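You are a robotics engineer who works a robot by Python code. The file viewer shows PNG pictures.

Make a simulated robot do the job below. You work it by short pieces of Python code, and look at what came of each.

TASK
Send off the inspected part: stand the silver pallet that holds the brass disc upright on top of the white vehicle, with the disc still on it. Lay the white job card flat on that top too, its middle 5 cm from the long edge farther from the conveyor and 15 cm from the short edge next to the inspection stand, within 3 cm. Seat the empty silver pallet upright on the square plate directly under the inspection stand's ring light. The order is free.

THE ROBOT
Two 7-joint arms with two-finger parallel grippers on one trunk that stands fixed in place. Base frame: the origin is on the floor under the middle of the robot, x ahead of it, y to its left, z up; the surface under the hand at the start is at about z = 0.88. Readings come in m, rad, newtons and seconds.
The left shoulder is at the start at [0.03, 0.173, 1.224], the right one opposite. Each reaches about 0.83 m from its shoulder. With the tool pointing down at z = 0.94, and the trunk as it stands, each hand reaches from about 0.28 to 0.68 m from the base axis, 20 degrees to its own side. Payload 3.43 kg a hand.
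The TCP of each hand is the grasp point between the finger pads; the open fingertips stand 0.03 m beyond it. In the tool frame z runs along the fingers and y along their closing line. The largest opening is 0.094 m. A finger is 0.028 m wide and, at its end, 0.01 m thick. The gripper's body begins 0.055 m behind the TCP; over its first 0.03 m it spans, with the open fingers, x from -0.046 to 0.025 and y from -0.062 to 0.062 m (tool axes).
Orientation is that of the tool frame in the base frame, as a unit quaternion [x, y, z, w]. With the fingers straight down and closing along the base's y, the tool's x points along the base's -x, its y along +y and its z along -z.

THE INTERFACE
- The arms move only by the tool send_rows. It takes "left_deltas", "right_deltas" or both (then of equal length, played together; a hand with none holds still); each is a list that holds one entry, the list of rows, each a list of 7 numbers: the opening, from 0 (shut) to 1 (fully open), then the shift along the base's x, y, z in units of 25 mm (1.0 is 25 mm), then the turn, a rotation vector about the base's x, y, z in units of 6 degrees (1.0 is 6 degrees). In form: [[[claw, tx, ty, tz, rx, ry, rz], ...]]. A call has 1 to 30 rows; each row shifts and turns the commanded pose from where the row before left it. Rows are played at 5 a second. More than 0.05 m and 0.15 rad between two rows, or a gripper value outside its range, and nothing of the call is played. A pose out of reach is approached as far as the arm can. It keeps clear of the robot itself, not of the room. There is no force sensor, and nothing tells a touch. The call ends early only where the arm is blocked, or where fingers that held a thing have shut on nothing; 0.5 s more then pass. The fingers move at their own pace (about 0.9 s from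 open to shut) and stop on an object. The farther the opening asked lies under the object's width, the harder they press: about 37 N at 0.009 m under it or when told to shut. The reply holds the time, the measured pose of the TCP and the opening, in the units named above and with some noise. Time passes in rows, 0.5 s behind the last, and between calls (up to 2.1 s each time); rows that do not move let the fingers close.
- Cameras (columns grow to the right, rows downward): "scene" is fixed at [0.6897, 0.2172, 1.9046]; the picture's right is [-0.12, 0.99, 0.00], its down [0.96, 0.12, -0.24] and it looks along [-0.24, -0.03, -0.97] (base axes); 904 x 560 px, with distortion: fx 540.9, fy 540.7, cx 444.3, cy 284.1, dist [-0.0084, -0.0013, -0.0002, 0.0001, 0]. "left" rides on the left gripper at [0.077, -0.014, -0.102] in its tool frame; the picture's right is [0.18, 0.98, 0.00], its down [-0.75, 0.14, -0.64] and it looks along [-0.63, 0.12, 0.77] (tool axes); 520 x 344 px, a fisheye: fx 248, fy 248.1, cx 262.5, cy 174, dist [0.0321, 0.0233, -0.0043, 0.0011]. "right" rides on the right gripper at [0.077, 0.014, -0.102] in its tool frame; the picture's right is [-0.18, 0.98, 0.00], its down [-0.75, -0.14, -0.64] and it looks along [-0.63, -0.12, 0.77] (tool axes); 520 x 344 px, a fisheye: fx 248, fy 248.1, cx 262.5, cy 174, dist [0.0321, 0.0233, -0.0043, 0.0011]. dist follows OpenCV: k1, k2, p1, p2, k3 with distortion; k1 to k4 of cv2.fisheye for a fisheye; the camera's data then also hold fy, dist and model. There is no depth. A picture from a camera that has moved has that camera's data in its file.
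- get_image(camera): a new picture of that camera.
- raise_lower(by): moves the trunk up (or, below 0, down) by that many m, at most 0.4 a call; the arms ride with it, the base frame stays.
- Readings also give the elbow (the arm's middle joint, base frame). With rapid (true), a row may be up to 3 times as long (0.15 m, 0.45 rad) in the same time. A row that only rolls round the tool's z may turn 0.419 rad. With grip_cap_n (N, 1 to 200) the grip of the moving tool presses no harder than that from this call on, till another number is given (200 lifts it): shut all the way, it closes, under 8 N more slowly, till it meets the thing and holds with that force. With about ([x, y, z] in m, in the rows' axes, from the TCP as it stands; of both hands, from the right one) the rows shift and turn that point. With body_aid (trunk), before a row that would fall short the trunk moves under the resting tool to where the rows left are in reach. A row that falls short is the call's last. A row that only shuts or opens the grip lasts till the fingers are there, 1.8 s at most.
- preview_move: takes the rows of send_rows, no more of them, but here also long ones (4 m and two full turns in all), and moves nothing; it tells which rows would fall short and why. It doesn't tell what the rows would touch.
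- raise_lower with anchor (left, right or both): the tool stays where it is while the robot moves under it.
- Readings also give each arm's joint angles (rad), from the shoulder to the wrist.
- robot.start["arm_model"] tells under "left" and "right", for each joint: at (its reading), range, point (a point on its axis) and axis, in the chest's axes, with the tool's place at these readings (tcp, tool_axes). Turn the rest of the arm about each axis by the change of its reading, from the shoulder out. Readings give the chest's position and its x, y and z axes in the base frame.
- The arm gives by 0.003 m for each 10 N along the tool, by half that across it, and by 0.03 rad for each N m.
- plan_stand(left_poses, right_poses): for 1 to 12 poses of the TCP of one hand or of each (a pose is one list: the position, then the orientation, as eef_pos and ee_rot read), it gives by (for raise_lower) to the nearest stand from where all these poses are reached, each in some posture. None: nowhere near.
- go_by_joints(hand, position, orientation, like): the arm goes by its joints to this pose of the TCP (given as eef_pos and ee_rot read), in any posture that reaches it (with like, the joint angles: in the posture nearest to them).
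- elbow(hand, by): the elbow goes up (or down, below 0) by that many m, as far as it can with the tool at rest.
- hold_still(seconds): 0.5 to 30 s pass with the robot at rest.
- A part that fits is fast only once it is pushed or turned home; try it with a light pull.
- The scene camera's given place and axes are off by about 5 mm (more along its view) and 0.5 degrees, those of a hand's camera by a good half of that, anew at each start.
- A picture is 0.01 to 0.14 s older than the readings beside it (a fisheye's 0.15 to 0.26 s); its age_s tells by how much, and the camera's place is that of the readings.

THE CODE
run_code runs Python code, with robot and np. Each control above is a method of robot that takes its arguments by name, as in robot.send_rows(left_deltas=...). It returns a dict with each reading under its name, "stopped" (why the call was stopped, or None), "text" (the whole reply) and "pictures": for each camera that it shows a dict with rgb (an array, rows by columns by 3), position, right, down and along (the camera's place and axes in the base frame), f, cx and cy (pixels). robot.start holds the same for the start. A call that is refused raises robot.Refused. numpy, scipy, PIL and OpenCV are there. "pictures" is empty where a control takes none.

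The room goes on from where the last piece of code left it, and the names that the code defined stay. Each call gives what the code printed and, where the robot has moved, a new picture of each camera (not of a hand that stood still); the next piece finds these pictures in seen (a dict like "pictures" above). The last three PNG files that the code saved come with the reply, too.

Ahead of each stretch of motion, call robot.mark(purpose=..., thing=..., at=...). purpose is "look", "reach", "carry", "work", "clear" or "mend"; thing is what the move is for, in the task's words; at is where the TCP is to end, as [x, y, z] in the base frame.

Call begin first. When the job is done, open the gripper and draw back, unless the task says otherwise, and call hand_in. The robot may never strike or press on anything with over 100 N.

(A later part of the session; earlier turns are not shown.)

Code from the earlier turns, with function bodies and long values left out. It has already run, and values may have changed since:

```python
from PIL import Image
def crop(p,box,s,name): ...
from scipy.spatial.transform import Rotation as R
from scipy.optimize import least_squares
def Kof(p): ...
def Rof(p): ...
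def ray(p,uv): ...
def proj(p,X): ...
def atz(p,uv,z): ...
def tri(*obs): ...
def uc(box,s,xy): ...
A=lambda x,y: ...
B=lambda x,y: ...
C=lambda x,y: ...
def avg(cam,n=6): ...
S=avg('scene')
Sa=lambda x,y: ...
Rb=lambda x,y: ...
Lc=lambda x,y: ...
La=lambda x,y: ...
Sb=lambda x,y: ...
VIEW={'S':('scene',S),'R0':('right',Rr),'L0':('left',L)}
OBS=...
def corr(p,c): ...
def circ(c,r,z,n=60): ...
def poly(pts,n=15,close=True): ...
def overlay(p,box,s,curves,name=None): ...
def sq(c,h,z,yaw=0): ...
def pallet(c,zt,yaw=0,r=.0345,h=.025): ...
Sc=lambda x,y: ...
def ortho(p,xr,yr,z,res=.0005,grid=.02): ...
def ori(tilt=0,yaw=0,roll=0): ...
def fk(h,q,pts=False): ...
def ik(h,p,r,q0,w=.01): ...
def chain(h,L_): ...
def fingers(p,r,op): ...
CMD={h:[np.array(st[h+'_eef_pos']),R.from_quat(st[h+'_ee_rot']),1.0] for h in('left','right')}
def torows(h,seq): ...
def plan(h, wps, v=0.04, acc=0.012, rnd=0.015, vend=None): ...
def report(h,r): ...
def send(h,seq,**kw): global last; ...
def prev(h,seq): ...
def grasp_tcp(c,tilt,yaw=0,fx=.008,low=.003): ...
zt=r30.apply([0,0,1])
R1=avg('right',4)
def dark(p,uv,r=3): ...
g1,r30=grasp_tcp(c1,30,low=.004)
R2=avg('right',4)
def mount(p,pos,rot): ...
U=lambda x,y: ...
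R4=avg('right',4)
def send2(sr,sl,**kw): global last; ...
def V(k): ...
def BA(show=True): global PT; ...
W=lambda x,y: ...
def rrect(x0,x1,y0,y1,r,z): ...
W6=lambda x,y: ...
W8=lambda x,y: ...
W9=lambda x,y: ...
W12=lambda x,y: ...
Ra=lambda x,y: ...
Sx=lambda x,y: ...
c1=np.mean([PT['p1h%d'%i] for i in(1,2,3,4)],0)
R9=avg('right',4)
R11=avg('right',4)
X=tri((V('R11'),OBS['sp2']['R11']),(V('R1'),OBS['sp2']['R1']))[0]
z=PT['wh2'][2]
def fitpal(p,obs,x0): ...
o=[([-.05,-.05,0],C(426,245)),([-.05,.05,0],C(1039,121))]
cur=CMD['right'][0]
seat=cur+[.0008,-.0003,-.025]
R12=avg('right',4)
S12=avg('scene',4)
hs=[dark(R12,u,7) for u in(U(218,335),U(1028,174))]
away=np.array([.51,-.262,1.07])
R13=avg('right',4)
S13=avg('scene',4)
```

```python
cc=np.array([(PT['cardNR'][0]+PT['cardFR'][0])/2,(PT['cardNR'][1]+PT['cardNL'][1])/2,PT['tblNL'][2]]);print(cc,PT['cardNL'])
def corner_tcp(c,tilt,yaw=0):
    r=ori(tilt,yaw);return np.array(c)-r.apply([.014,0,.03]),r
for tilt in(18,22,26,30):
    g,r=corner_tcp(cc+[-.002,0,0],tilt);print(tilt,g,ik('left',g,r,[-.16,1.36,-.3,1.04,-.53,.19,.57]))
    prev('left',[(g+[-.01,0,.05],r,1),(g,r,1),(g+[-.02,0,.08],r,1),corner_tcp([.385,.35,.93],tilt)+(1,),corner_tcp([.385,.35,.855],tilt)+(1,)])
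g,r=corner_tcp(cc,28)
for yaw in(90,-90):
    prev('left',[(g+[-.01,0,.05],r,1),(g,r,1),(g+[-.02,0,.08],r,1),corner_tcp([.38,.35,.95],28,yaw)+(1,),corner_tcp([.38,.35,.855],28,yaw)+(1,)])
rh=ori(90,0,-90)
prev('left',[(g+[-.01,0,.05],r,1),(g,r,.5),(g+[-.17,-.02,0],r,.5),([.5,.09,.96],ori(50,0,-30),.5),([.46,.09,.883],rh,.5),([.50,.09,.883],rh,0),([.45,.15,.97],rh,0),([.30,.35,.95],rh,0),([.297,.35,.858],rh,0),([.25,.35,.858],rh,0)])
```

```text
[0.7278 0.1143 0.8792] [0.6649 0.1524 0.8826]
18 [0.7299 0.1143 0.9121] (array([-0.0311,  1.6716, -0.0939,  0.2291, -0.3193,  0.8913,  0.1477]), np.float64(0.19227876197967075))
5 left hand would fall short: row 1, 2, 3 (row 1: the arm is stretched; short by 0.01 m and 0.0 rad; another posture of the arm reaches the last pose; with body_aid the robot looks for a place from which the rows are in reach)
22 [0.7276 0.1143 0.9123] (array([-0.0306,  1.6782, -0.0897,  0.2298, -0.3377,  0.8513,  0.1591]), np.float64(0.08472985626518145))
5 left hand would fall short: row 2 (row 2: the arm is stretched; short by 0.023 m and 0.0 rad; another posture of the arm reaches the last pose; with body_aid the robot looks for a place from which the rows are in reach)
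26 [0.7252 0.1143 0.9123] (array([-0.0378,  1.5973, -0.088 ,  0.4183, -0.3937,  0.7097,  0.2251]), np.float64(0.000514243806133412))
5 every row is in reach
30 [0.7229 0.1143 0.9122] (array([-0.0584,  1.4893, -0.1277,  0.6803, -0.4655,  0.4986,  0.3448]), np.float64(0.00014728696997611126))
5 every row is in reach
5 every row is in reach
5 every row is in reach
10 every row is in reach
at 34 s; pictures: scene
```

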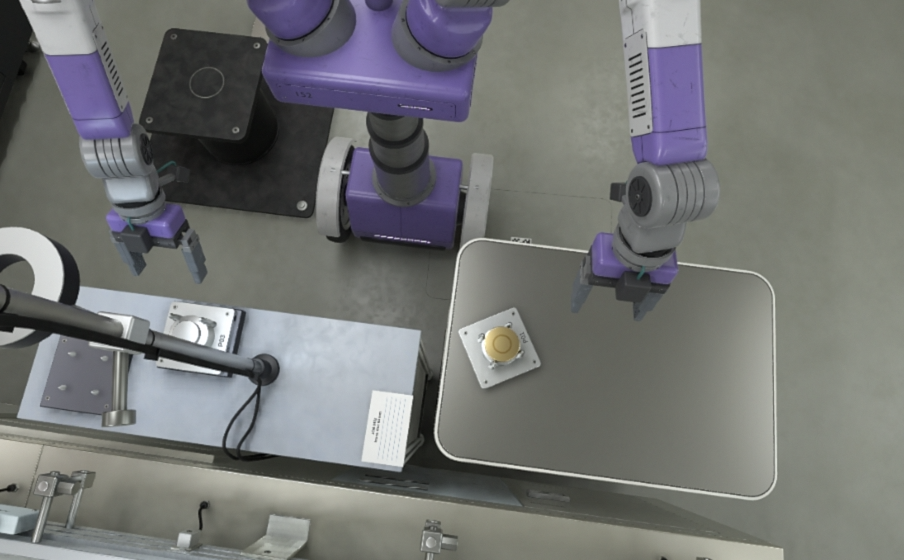

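```python
gc,r28=corner_tcp(cc,28)
robot.mark(purpose='reach',thing='white job card',at=gc.tolist())
send('left',plan('left',[(gc+[-.025,.015,.07],r28,.8),(gc+[-.008,0,.03],r28,.8)],v=.042,rnd=.02))
L14=avg('left',4);VIEW['L14']=('left',L14)
def cardpoly(c,z,yaw=0):
    M=R.from_euler('z',yaw).as_matrix();return poly([np.r_[c[:2],z]+M@[a*.0635,b*.038,0] for a,b in[(-1,-1),(-1,1),(1,1),(1,-1)]])
overlay(V('L14'),(100,0,420,240),5,[cardpoly(cc,.8825)],'a.png')
```

```text
left t 37.6 stopped None pos [0.7187 0.1144 0.9426] err mm [0.6 0.1 0.3] rot err deg [0.17 0.09 0.28] open 0.0757 q [-0.094, 1.41, -0.166, 0.74, -0.387, 0.553, 0.307] elbow [0.3554, 0.1552, 1.2496] chest [-0.0001, -0.0001, 1.2238]
at 38 s; pictures: scene, left, a.png
```

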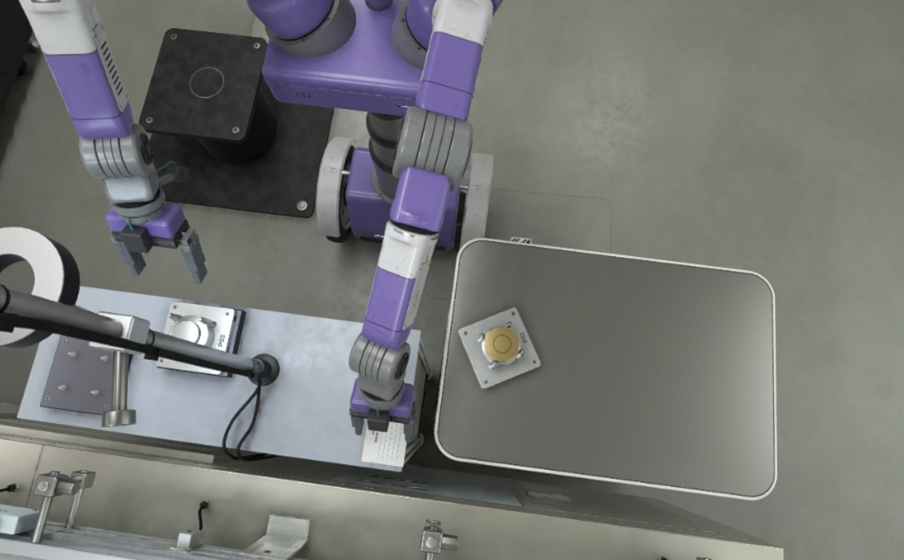

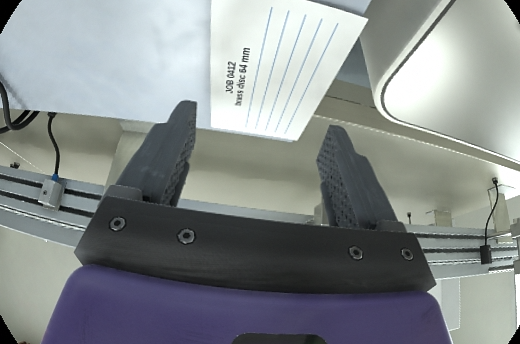

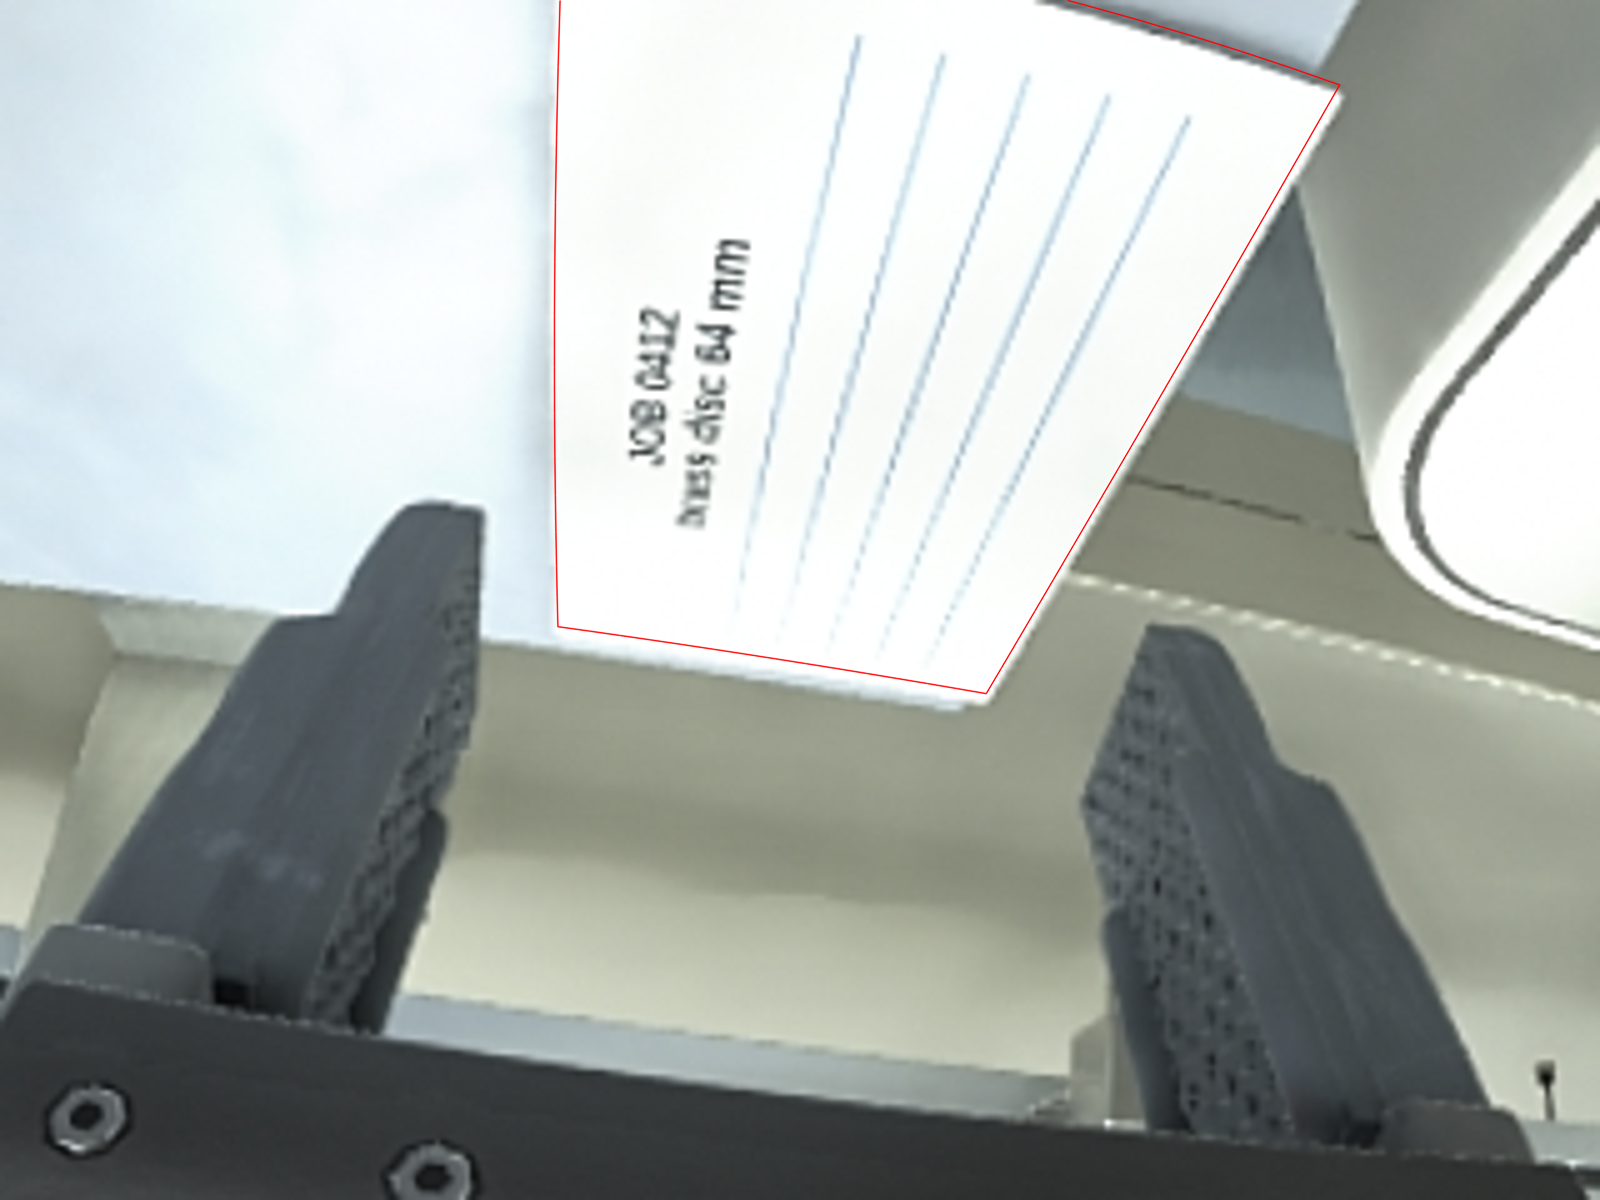

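```python
U5=lambda x,y:uc((100,0),5,(x,y))
OBS['cardNL']['L14']=U5(1344,96);OBS['cardFR']['L14']=U5(556,635);OBS['tblFL']['L14']=U5(964,712)
R9c=lambda x,y:uc((370,80),12,(x,y));R6c=lambda x,y:uc((0,150),12,(x,y))
OBS['cardFL']={'L14':U5(987,702),'S':uc((350,380),12,(637,1045)),'R9':R9c(585,938),'R6':R6c(1208,732),'R5':W6(615,1188),'R8':C(1174,381)}
OBS['cardNR']['R9']=R9c(365,372);OBS['cardNR']['R6']=R6c(38,320);OBS['cardNL']['R6']=R6c(840,358)
OBS['p3h1']['R9']=(141.7,82.6);OBS['p3h2']['R9']=(345.7,40.2)
BA(['card','tbl'])
crop(L14,(290,0,390,60),14,'a.png')
pT=np.array(last['left_eef_pos']);rT=R.from_quat(last['left_ee_rot'])
overlay(V('L14'),(130,85,390,205),6,fingers(pT,rT,.0757),'b.png')
print(fk('left',last['left_joint angles'])[0],mount(L14,last['left_eef_pos'],last['left_ee_rot'])[0],mount(V('L14'),last['left_eef_pos'],last['left_ee_rot'])[0])
# lower inner corners of the fingertips from the known gap
ra,rb=ray(V('L14'),U5(484,508)),ray(V('L14'),U5(1147,624))
for gap in(.0757,.078,.08):
    def f(t):
        d=rT.inv().apply(rb[1]*t[1]-ra[1]*t[0]);return d-[0,gap,0]
    t=least_squares(f,[.15,.15]).x;print(gap,rT.inv().apply(ra[0]+ra[1]*t[0]-pT),rT.inv().apply(rb[0]+rb[1]*t[1]-pT),ra[0]+ra[1]*t[0])
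```

```text
tblNL [0.5401 0.1499 0.88  ] {'L0': [-0.0, -0.1], 'R0': [-0.1, -0.4], 'R5': [0.1, 0.3], 'S': [-0.1, -0.3]}
cardNL [0.6636 0.1526 0.883 ] {'L14': [0.0, 0.0], 'L5': [-0.3, -0.2], 'R0': [-0.1, 0.1], 'R5': [-0.1, 0.0], 'R6': [0.0, 0.2], 'R8': [0.4, -0.2], 'S': [-0.2, 0.4]}
cardNR [0.6634 0.0766 0.883 ] {'L0': [0.1, 0.4], 'L5': [-0.1, -0.0], 'R5': [-0.6, -0.4], 'R6': [0.0, -0.0], 'R8': [0.3, 0.1], 'R9': [0.0, 0.2], 'S': [0.1, 0.2]}
tblFR [ 0.7978 -0.571   0.8801] {'R0': [-0.1, -0.1], 'S': [0.0, 0.1]}
cardFR [0.7899 0.0763 0.8832] {'L14': [0.0, -0.1], 'L5': [0.1, -0.2], 'S': [-0.1, 0.2]}
tblFL [0.7995 0.1506 0.8802] {'L14': [-0.1, -0.2], 'L5': [0.7, 0.2], 'S': [-0.2, -0.1]}
cardFL [0.7901 0.1523 0.8832] {'L14': [-0.0, 0.1], 'R5': [0.4, 0.0], 'R6': [-0.3, -0.0], 'R8': [-0.1, -0.1], 'R9': [-0.1, -0.3], 'S': [0.0, 0.0]}
{'scene': array([ 0.0018,  0.0003,  0.001 , -0.0043, -0.0046, -0.0016]), 'right': array([ 0.0003, -0.0003, -0.0054,  0.0001,  0.0031,  0.0039]), 'left': array([-0.001 ,  0.0013,  0.0035, -0.0029,  0.0002, -0.0006])}
[0.7189 0.1156 0.9429] [ 0.077  -0.0135 -0.1008] [ 0.0738 -0.0139 -0.0989]
0.0757 [ 0.0154 -0.0397  0.0252] [0.0148 0.036  0.025 ] [0.7171 0.0748 0.913 ]
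0.078 [ 0.0136 -0.0405  0.029 ] [0.0131 0.0375 0.0288] [0.7205 0.074  0.9105]
0.08 [ 0.012  -0.0412  0.0323] [0.0115 0.0388 0.032 ] [0.7234 0.0734 0.9083]
at 38 s; pictures: a.png, b.png
```

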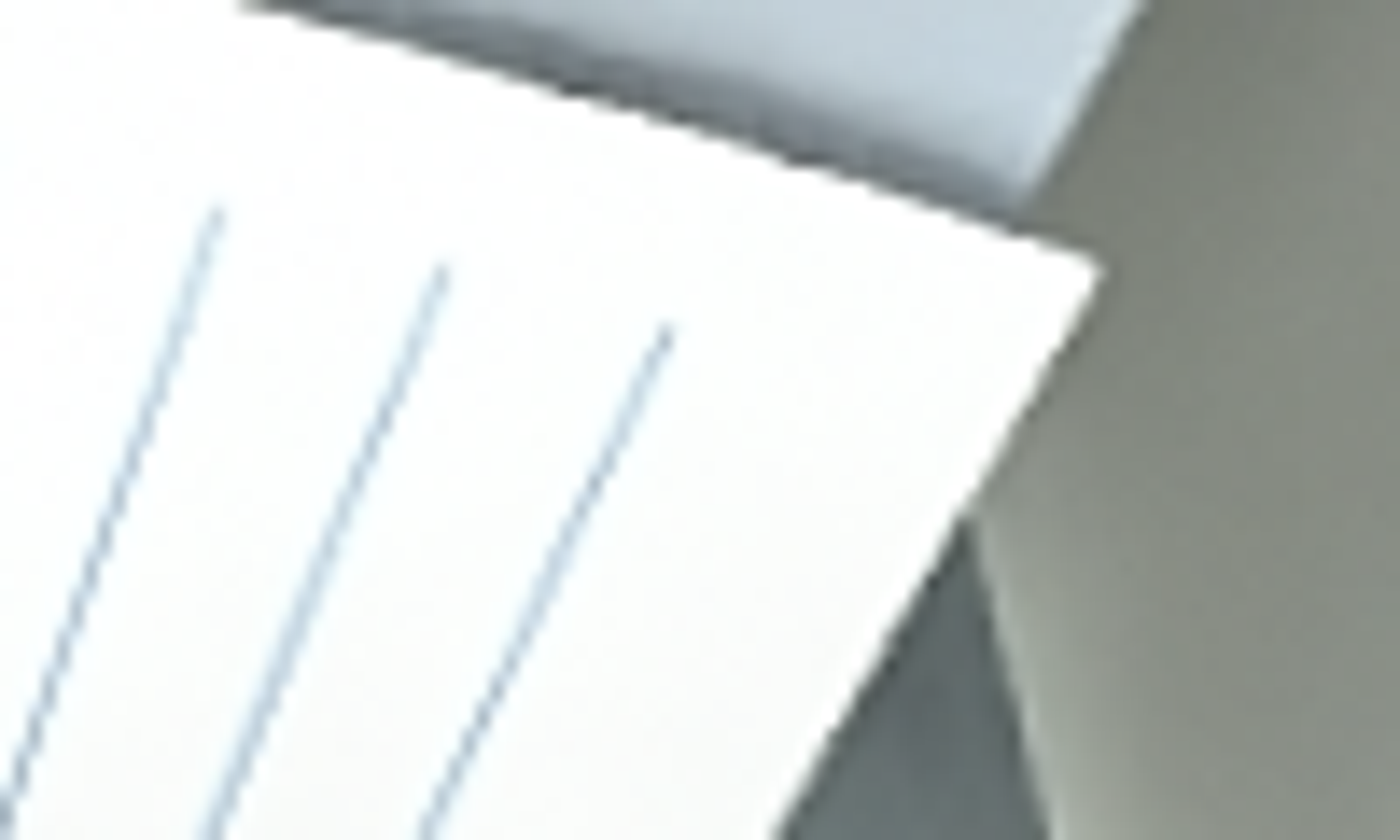

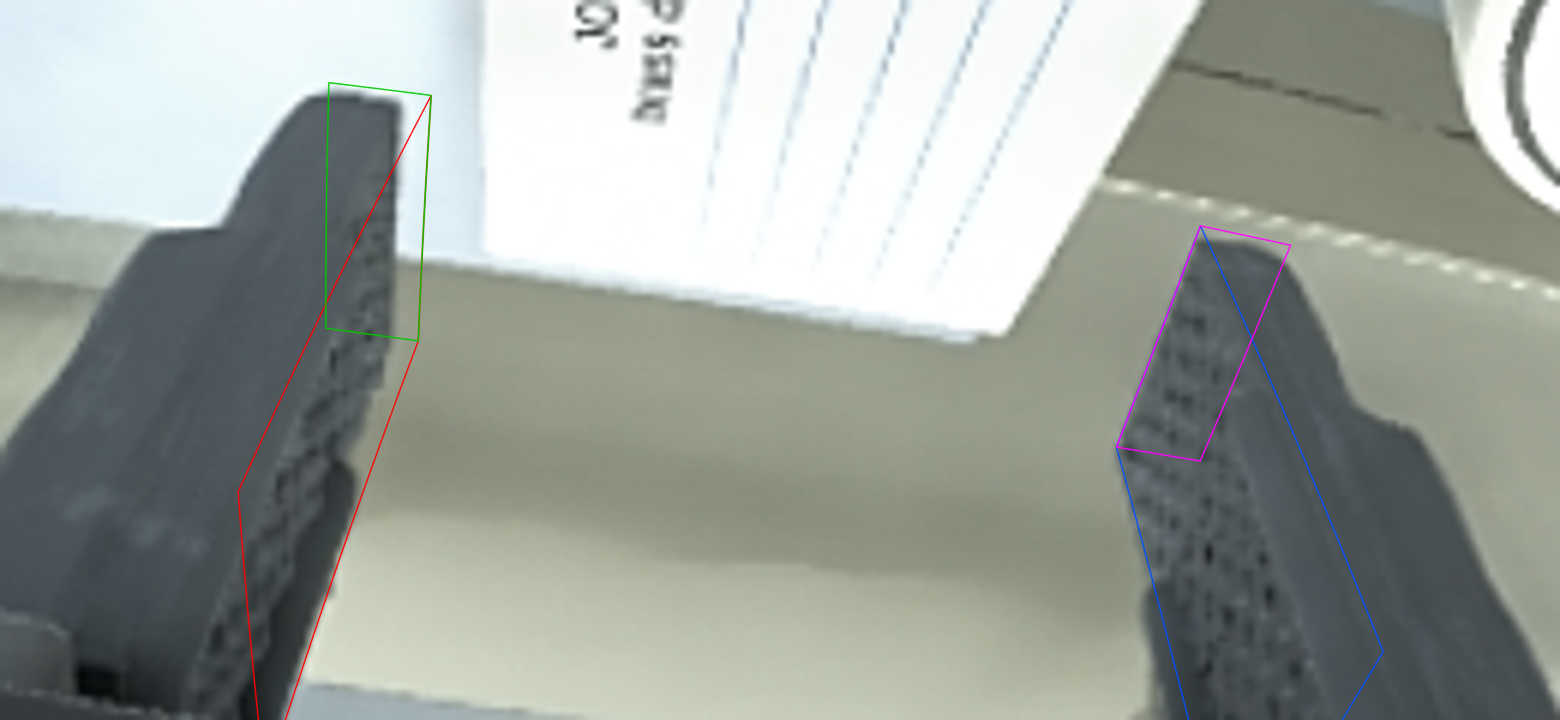

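```python
cc=np.mean([PT['card'+k] for k in('NL','NR','FL','FR')],0);print(cc)
t0,_=corner_tcp([.716,cc[1]+.001,.8825],28)
robot.mark(purpose='reach',thing='white job card',at=t0.tolist())
send('left',plan('left',[(t0+[0,0,.009],r28,.4,.008),(t0,r28,.4,.004)],acc=.005))
L15=avg('left',3);VIEW['L15']=('left',L15)
t1=t0+[-.159,-.024,0]
robot.mark(purpose='work',thing='white job card',at=t1.tolist())
send('left',plan('left',[(t0+(t1-t0)*.2,r28,.4)],v=.012,acc=.005))
L16=avg('left',3);VIEW['L16']=('left',L16);S16=avg('scene',3);VIEW['S16']=('scene',S16)
Image.fromarray(np.vstack([overlay(V('L15'),(120,0,420,170),4,[cardpoly(cc,.883)]),overlay(V('L16'),(120,0,420,170),4,[cardpoly(cc+(t1-t0)*.2,.883)])])).save('a.png')
```

```text
[0.7267 0.1145 0.8831]
left t 39.3 stopped None pos [0.7154 0.1157 0.917 ] err mm [1.1 0.2 1.4] rot err deg [0.17 0.09 0.28] open 0.0373 q [-0.082, 1.457, -0.176, 0.728, -0.389, 0.513, 0.316] elbow [0.3518, 0.153, 1.2324] chest [-0.0001, -0.0001, 1.2238]
left t 40.8 stopped None pos [0.6838 0.1118 0.9172] err mm [1.3 1.1 1.6] rot err deg [ 0.19 -0.13  0.17] open 0.0373 q [-0.154, 1.337, -0.258, 1.031, -0.403, 0.346, 0.417] elbow [0.3482, 0.1497, 1.277] chest [0.0, -0.0001, 1.2238]
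at 41 s; pictures: scene, left, a.png
```

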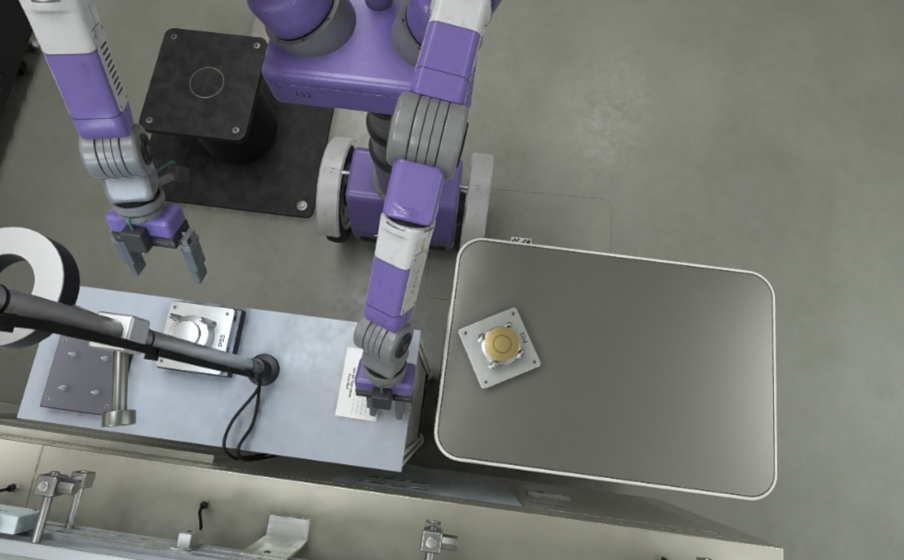

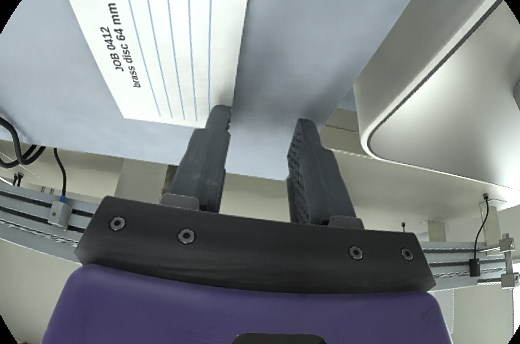

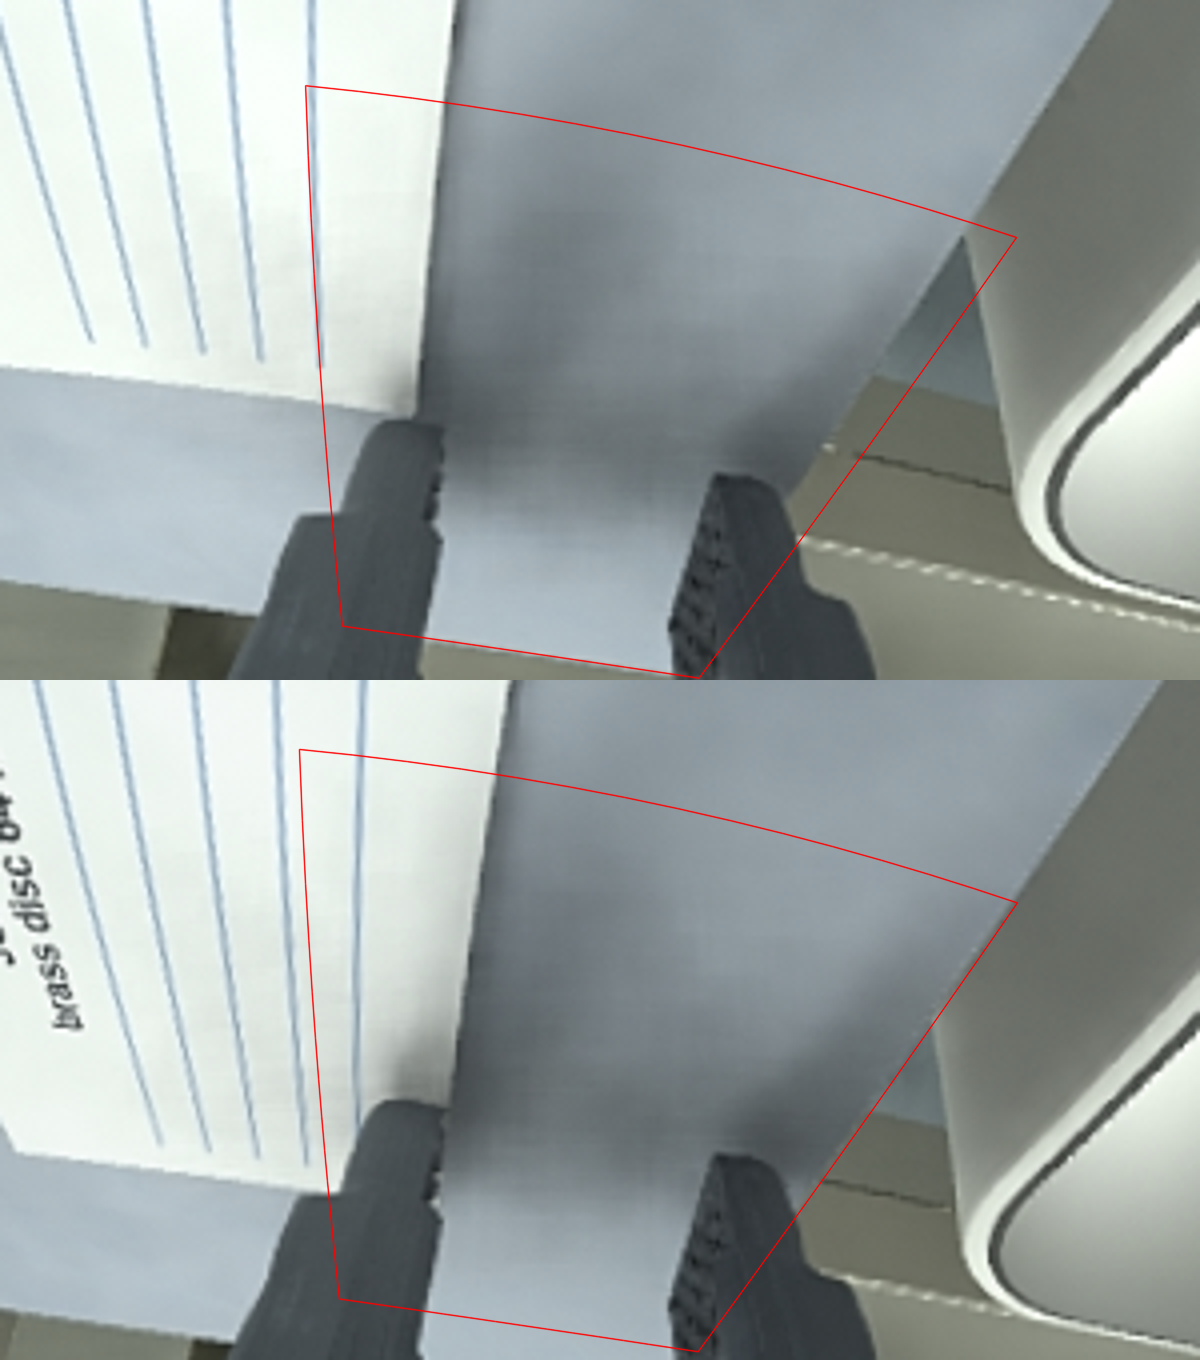

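```python
R16=avg('right',4);VIEW['R16']=('right',R16)
crop(S16,(315,320,435,440),10,'a.png')
Image.fromarray(np.vstack([overlay(V('L15'),(0,0,400,190),4,[]),overlay(V('L16'),(0,0,400,190),4,[])])).save('b.png')
Image.fromarray(np.hstack([overlay(V(k),(400,0,520,130),7,[]) for k in('R13','R16')])).save('c.png')
```

```text
at 41 s; pictures: a.png, b.png, c.png
```

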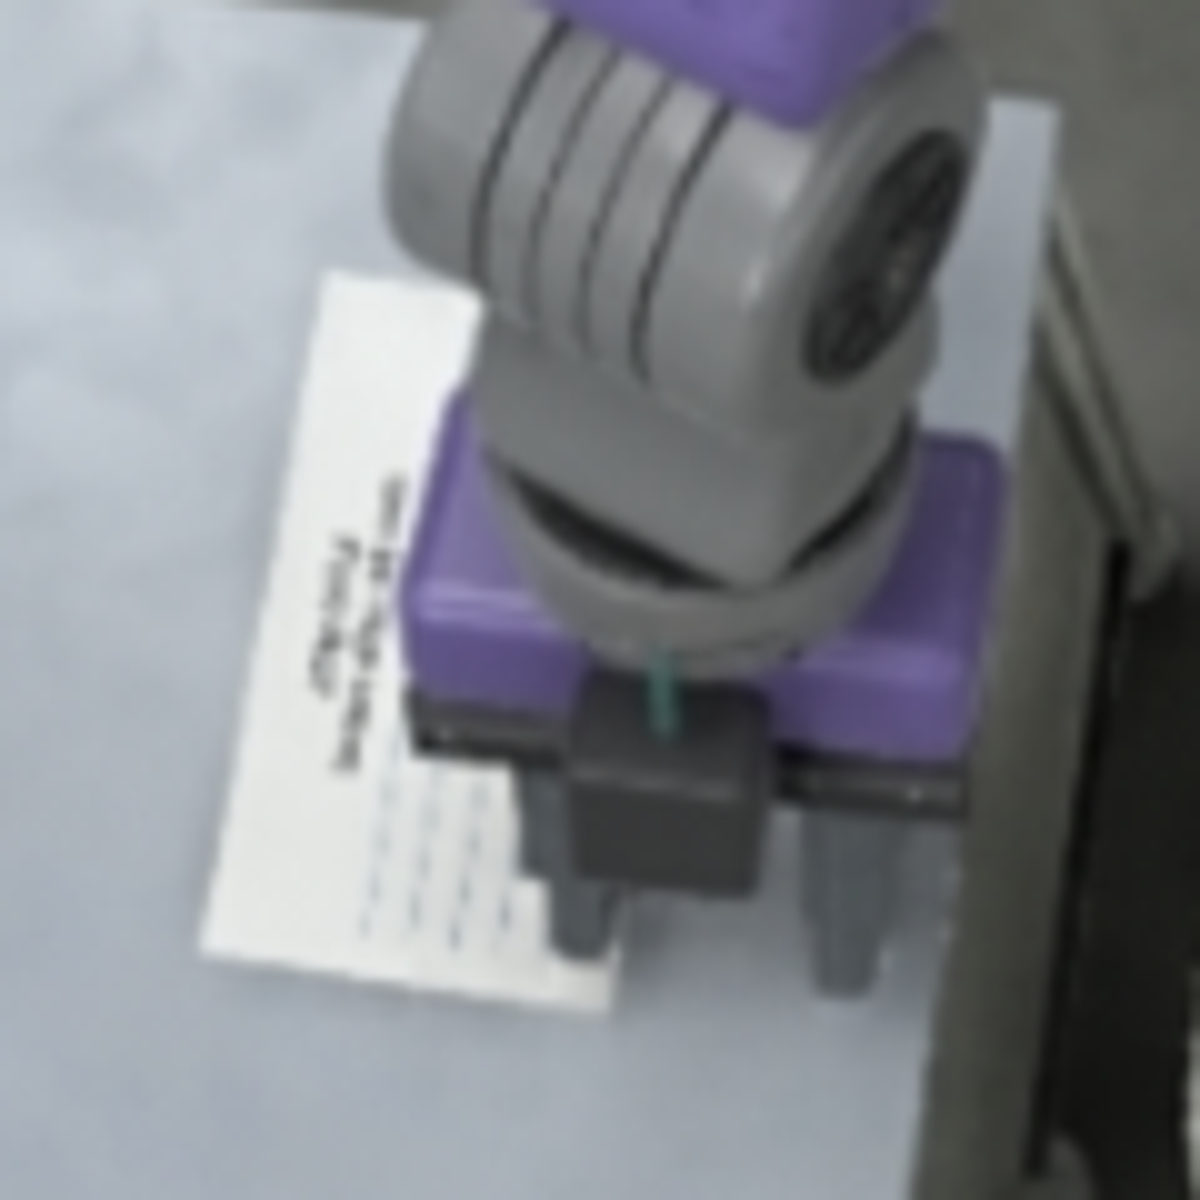

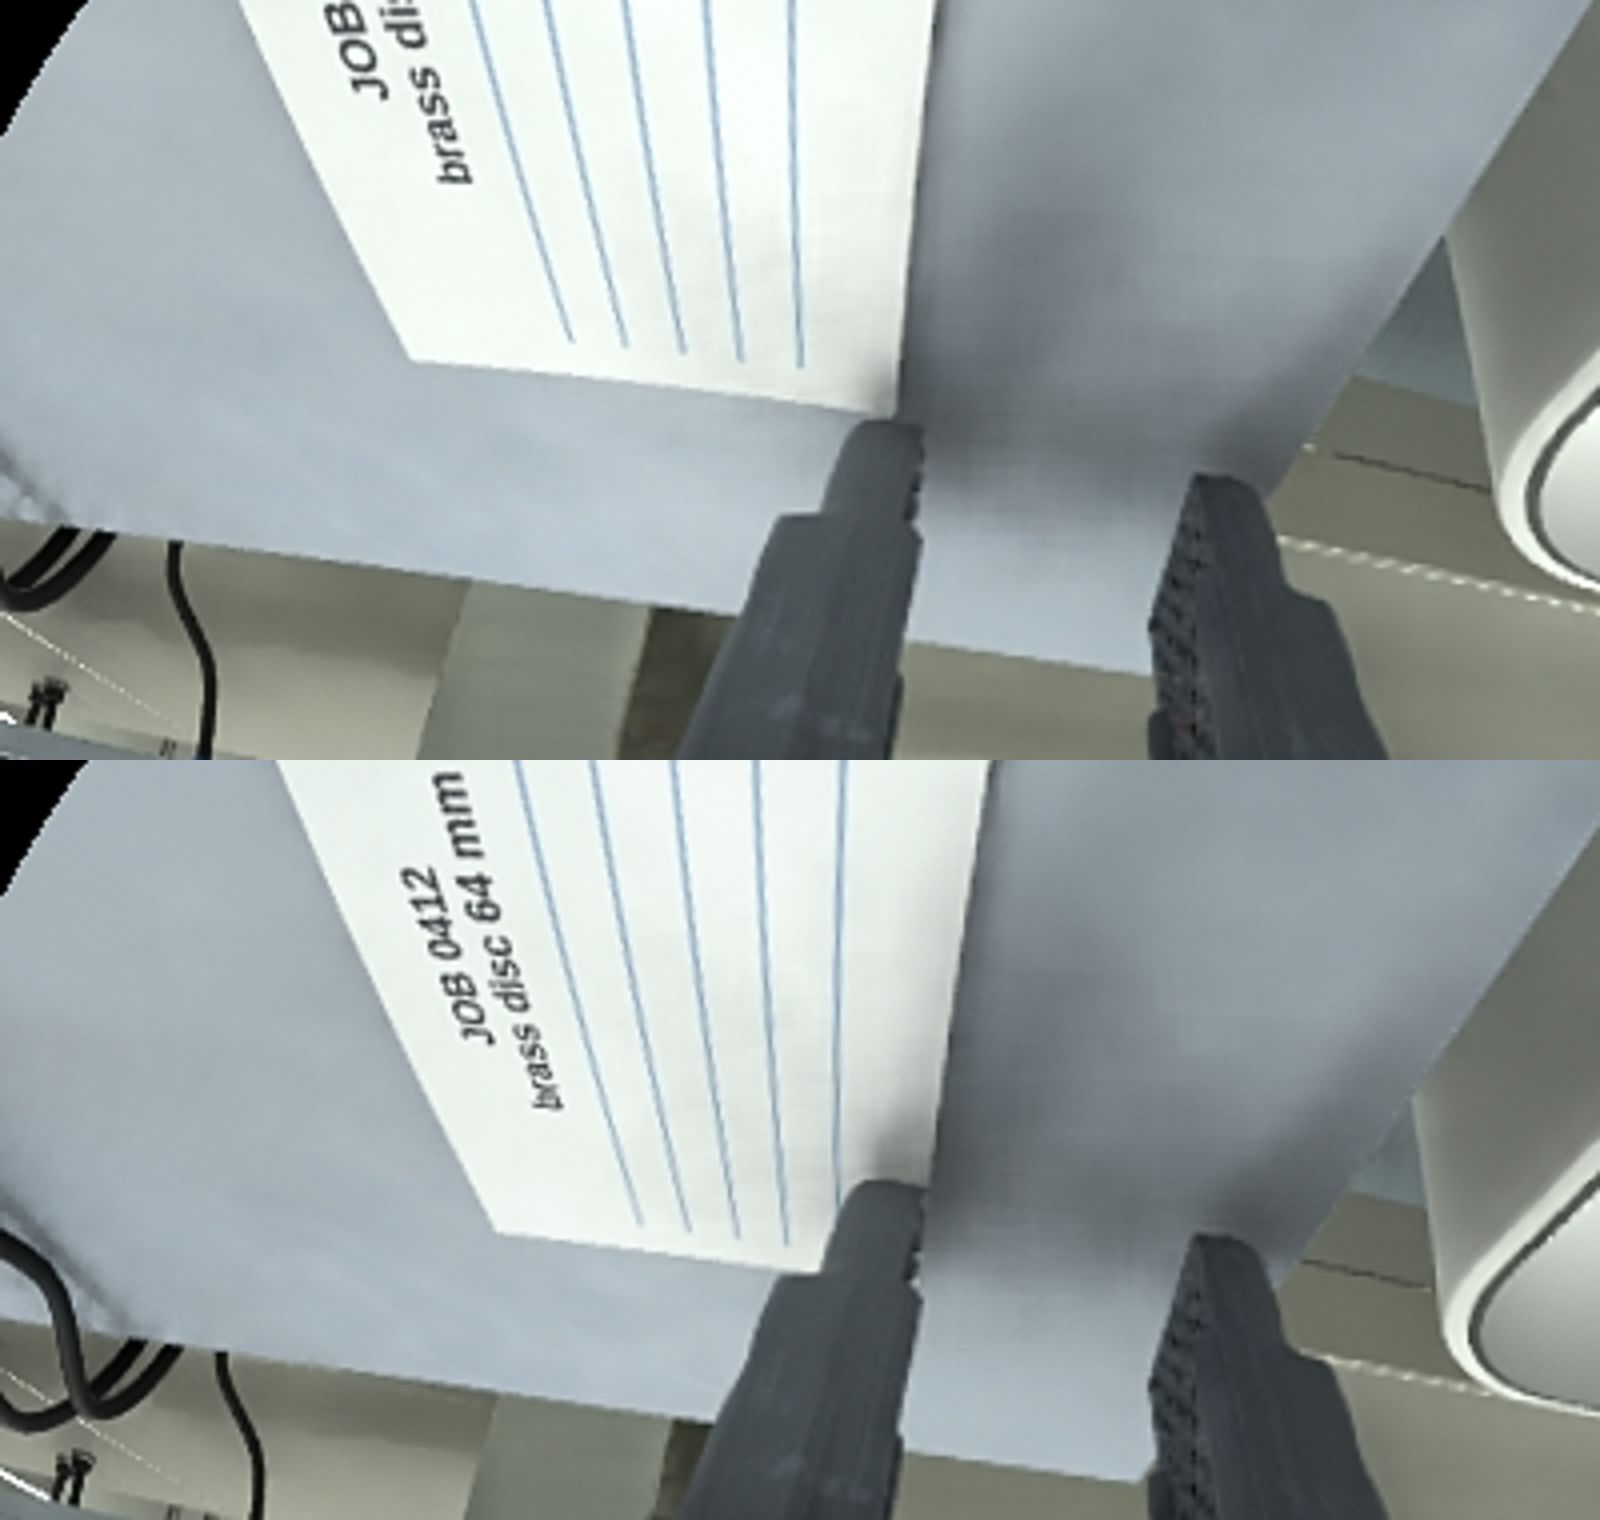

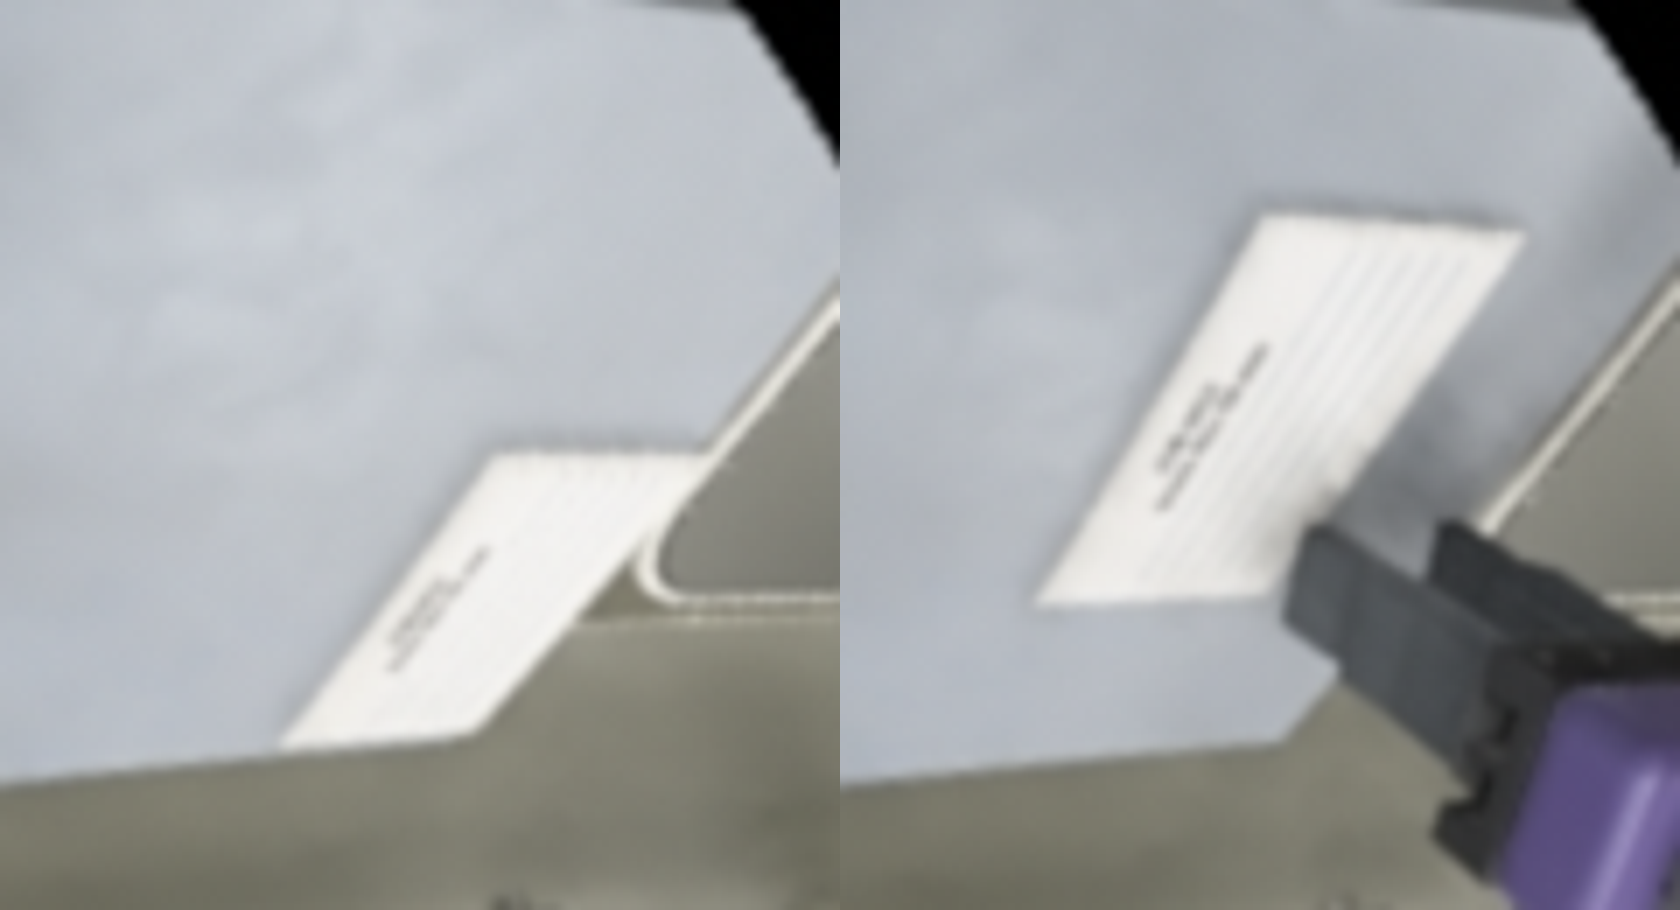

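```python
Sq=lambda x,y:uc((315,320),10,(x,y));Rq=lambda x,y:uc((400,0),7,(x-840,y));L4=lambda x,y:uc((0,0),4,(x,y%760))
OBS['tblFL']['R16']=Rq(1283,738)
OBS['k2NR']={'S16':Sq(326,270),'R16':Rq(1262,213)}
OBS['k2FR']={'S16':Sq(200,953),'R16':Rq(1033,606),'L16':L4(497,1230)}
for n in('p1h1','p1h2'):OBS[n+'b']={'R16':dark(R16,proj(V('R16'),PT[n])[0],2),'S13':dark(S13,OBS[n]['S'],1)}
BA(['k2','tbl'])
for k,us in[('L15',[(413,359),(897,418),(572,343),(801,368)]),('L16',[(497,1230),(642,1226),(787,1246)])]:
    print(k,np.array([atz(V(k),L4(*u),.883) for u in us]))
print(np.array([atz(V('S16'),Sq(*u),.883) for u in[(326,270),(200,953),(609,1012)]]),atz(V('R16'),Rq(1528,234),.883))
print('finger -y',tri((V('L16'),L4(885,1180)),(V('R16'),Rq(1318,524))),'finger +y',tri((V('L16'),L4(1205,1235)),(V('R16'),Rq(1442,520))))
print('cmd corner',CMD['left'][0]+r28.apply([.014,0,.03]),fk('left',last['left_joint angles'])[0])
```

```text
tblNL [0.5402 0.1498 0.8799] {'L0': [-0.0, -0.1], 'R0': [-0.1, -0.4], 'R5': [0.1, 0.3], 'S': [-0.1, -0.3]}
tblFR [ 0.7978 -0.5713  0.88  ] {'R0': [-0.1, -0.1], 'S': [0.0, 0.1]}
tblFL [0.7994 0.1505 0.88  ] {'L14': [-0.1, -0.2], 'L5': [0.7, 0.2], 'R16': [-0.1, 0.3], 'S': [-0.1, -0.2]}
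k2NR [0.5899 0.0165 0.8825] {'R16': [0.1, -0.1], 'S16': [-0.1, 0.1]}
k2FR [0.7167 0.0147 0.8828] {'L16': [0.0, 0.1], 'R16': [0.1, -0.2], 'S16': [-0.2, 0.0]}
{'scene': array([ 0.002 ,  0.0003,  0.0012, -0.0044, -0.0048, -0.0015]), 'right': array([ 0.0002, -0.0003, -0.0053,  0.    ,  0.0032,  0.0042]), 'left': array([-0.001 ,  0.0015,  0.0038, -0.0025,  0.0002, -0.0008])}
L15 [[0.7153 0.0149 0.883 ]
 [0.7169 0.0902 0.883 ]
 [0.7086 0.0435 0.883 ]
 [0.7087 0.0767 0.883 ]]
L16 [[0.7163 0.0148 0.883 ]
 [0.7097 0.0438 0.883 ]
 [0.7102 0.0686 0.883 ]]
[[0.5897 0.0168 0.883 ]
 [0.7166 0.015  0.883 ]
 [0.7174 0.0912 0.883 ]] [0.5913 0.0932 0.883 ]
finger -y (array([0.6834, 0.085 , 0.8873]), [0.0002, 0.0002]) finger +y (array([0.6849, 0.1306, 0.8861]), [0.0, 0.0])
cmd corner [0.6842 0.1107 0.8825] [0.6839 0.1115 0.9176]
at 41 s; pictures: none, as the robot has not moved
```

```python
cc=np.array([.6536,.054,.883])
t0,_=corner_tcp([.645,.0555,.8805],28)
robot.mark(purpose='mend',thing='white job card',at=t0.tolist())
cur=CMD['left'][0]
send('left',plan('left',[(cur+[-.008,-.012,.009],r28,.4,.015),(t0+[.002,.003,.012],r28,.4,.02),(t0,r28,.4,.004)],acc=.006,rnd=.004))
L17=avg('left',3);VIEW['L17']=('left',L17);S17=avg('scene',3);VIEW['S17']=('scene',S17);R17=avg('right',3);VIEW['R17']=('right',R17)
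overlay(V('L17'),(120,0,420,180),5,[cardpoly(cc,.883,-.014)],'a.png');crop(R17,(400,0,520,130),9,'b.png')
```

```text
left t 43.0 stopped None pos [0.6435 0.0552 0.9154] err mm [ 0.2 -0.3  1.8] rot err deg [ 0.08 -0.24  0.14] open 0.0373 q [-0.353, 1.318, -0.387, 1.241, -0.372, 0.225, 0.588] elbow [0.335, 0.0956, 1.303] chest [-0.0003, -0.0001, 1.2239]
at 43 s; pictures: scene, left, a.png, b.png
```

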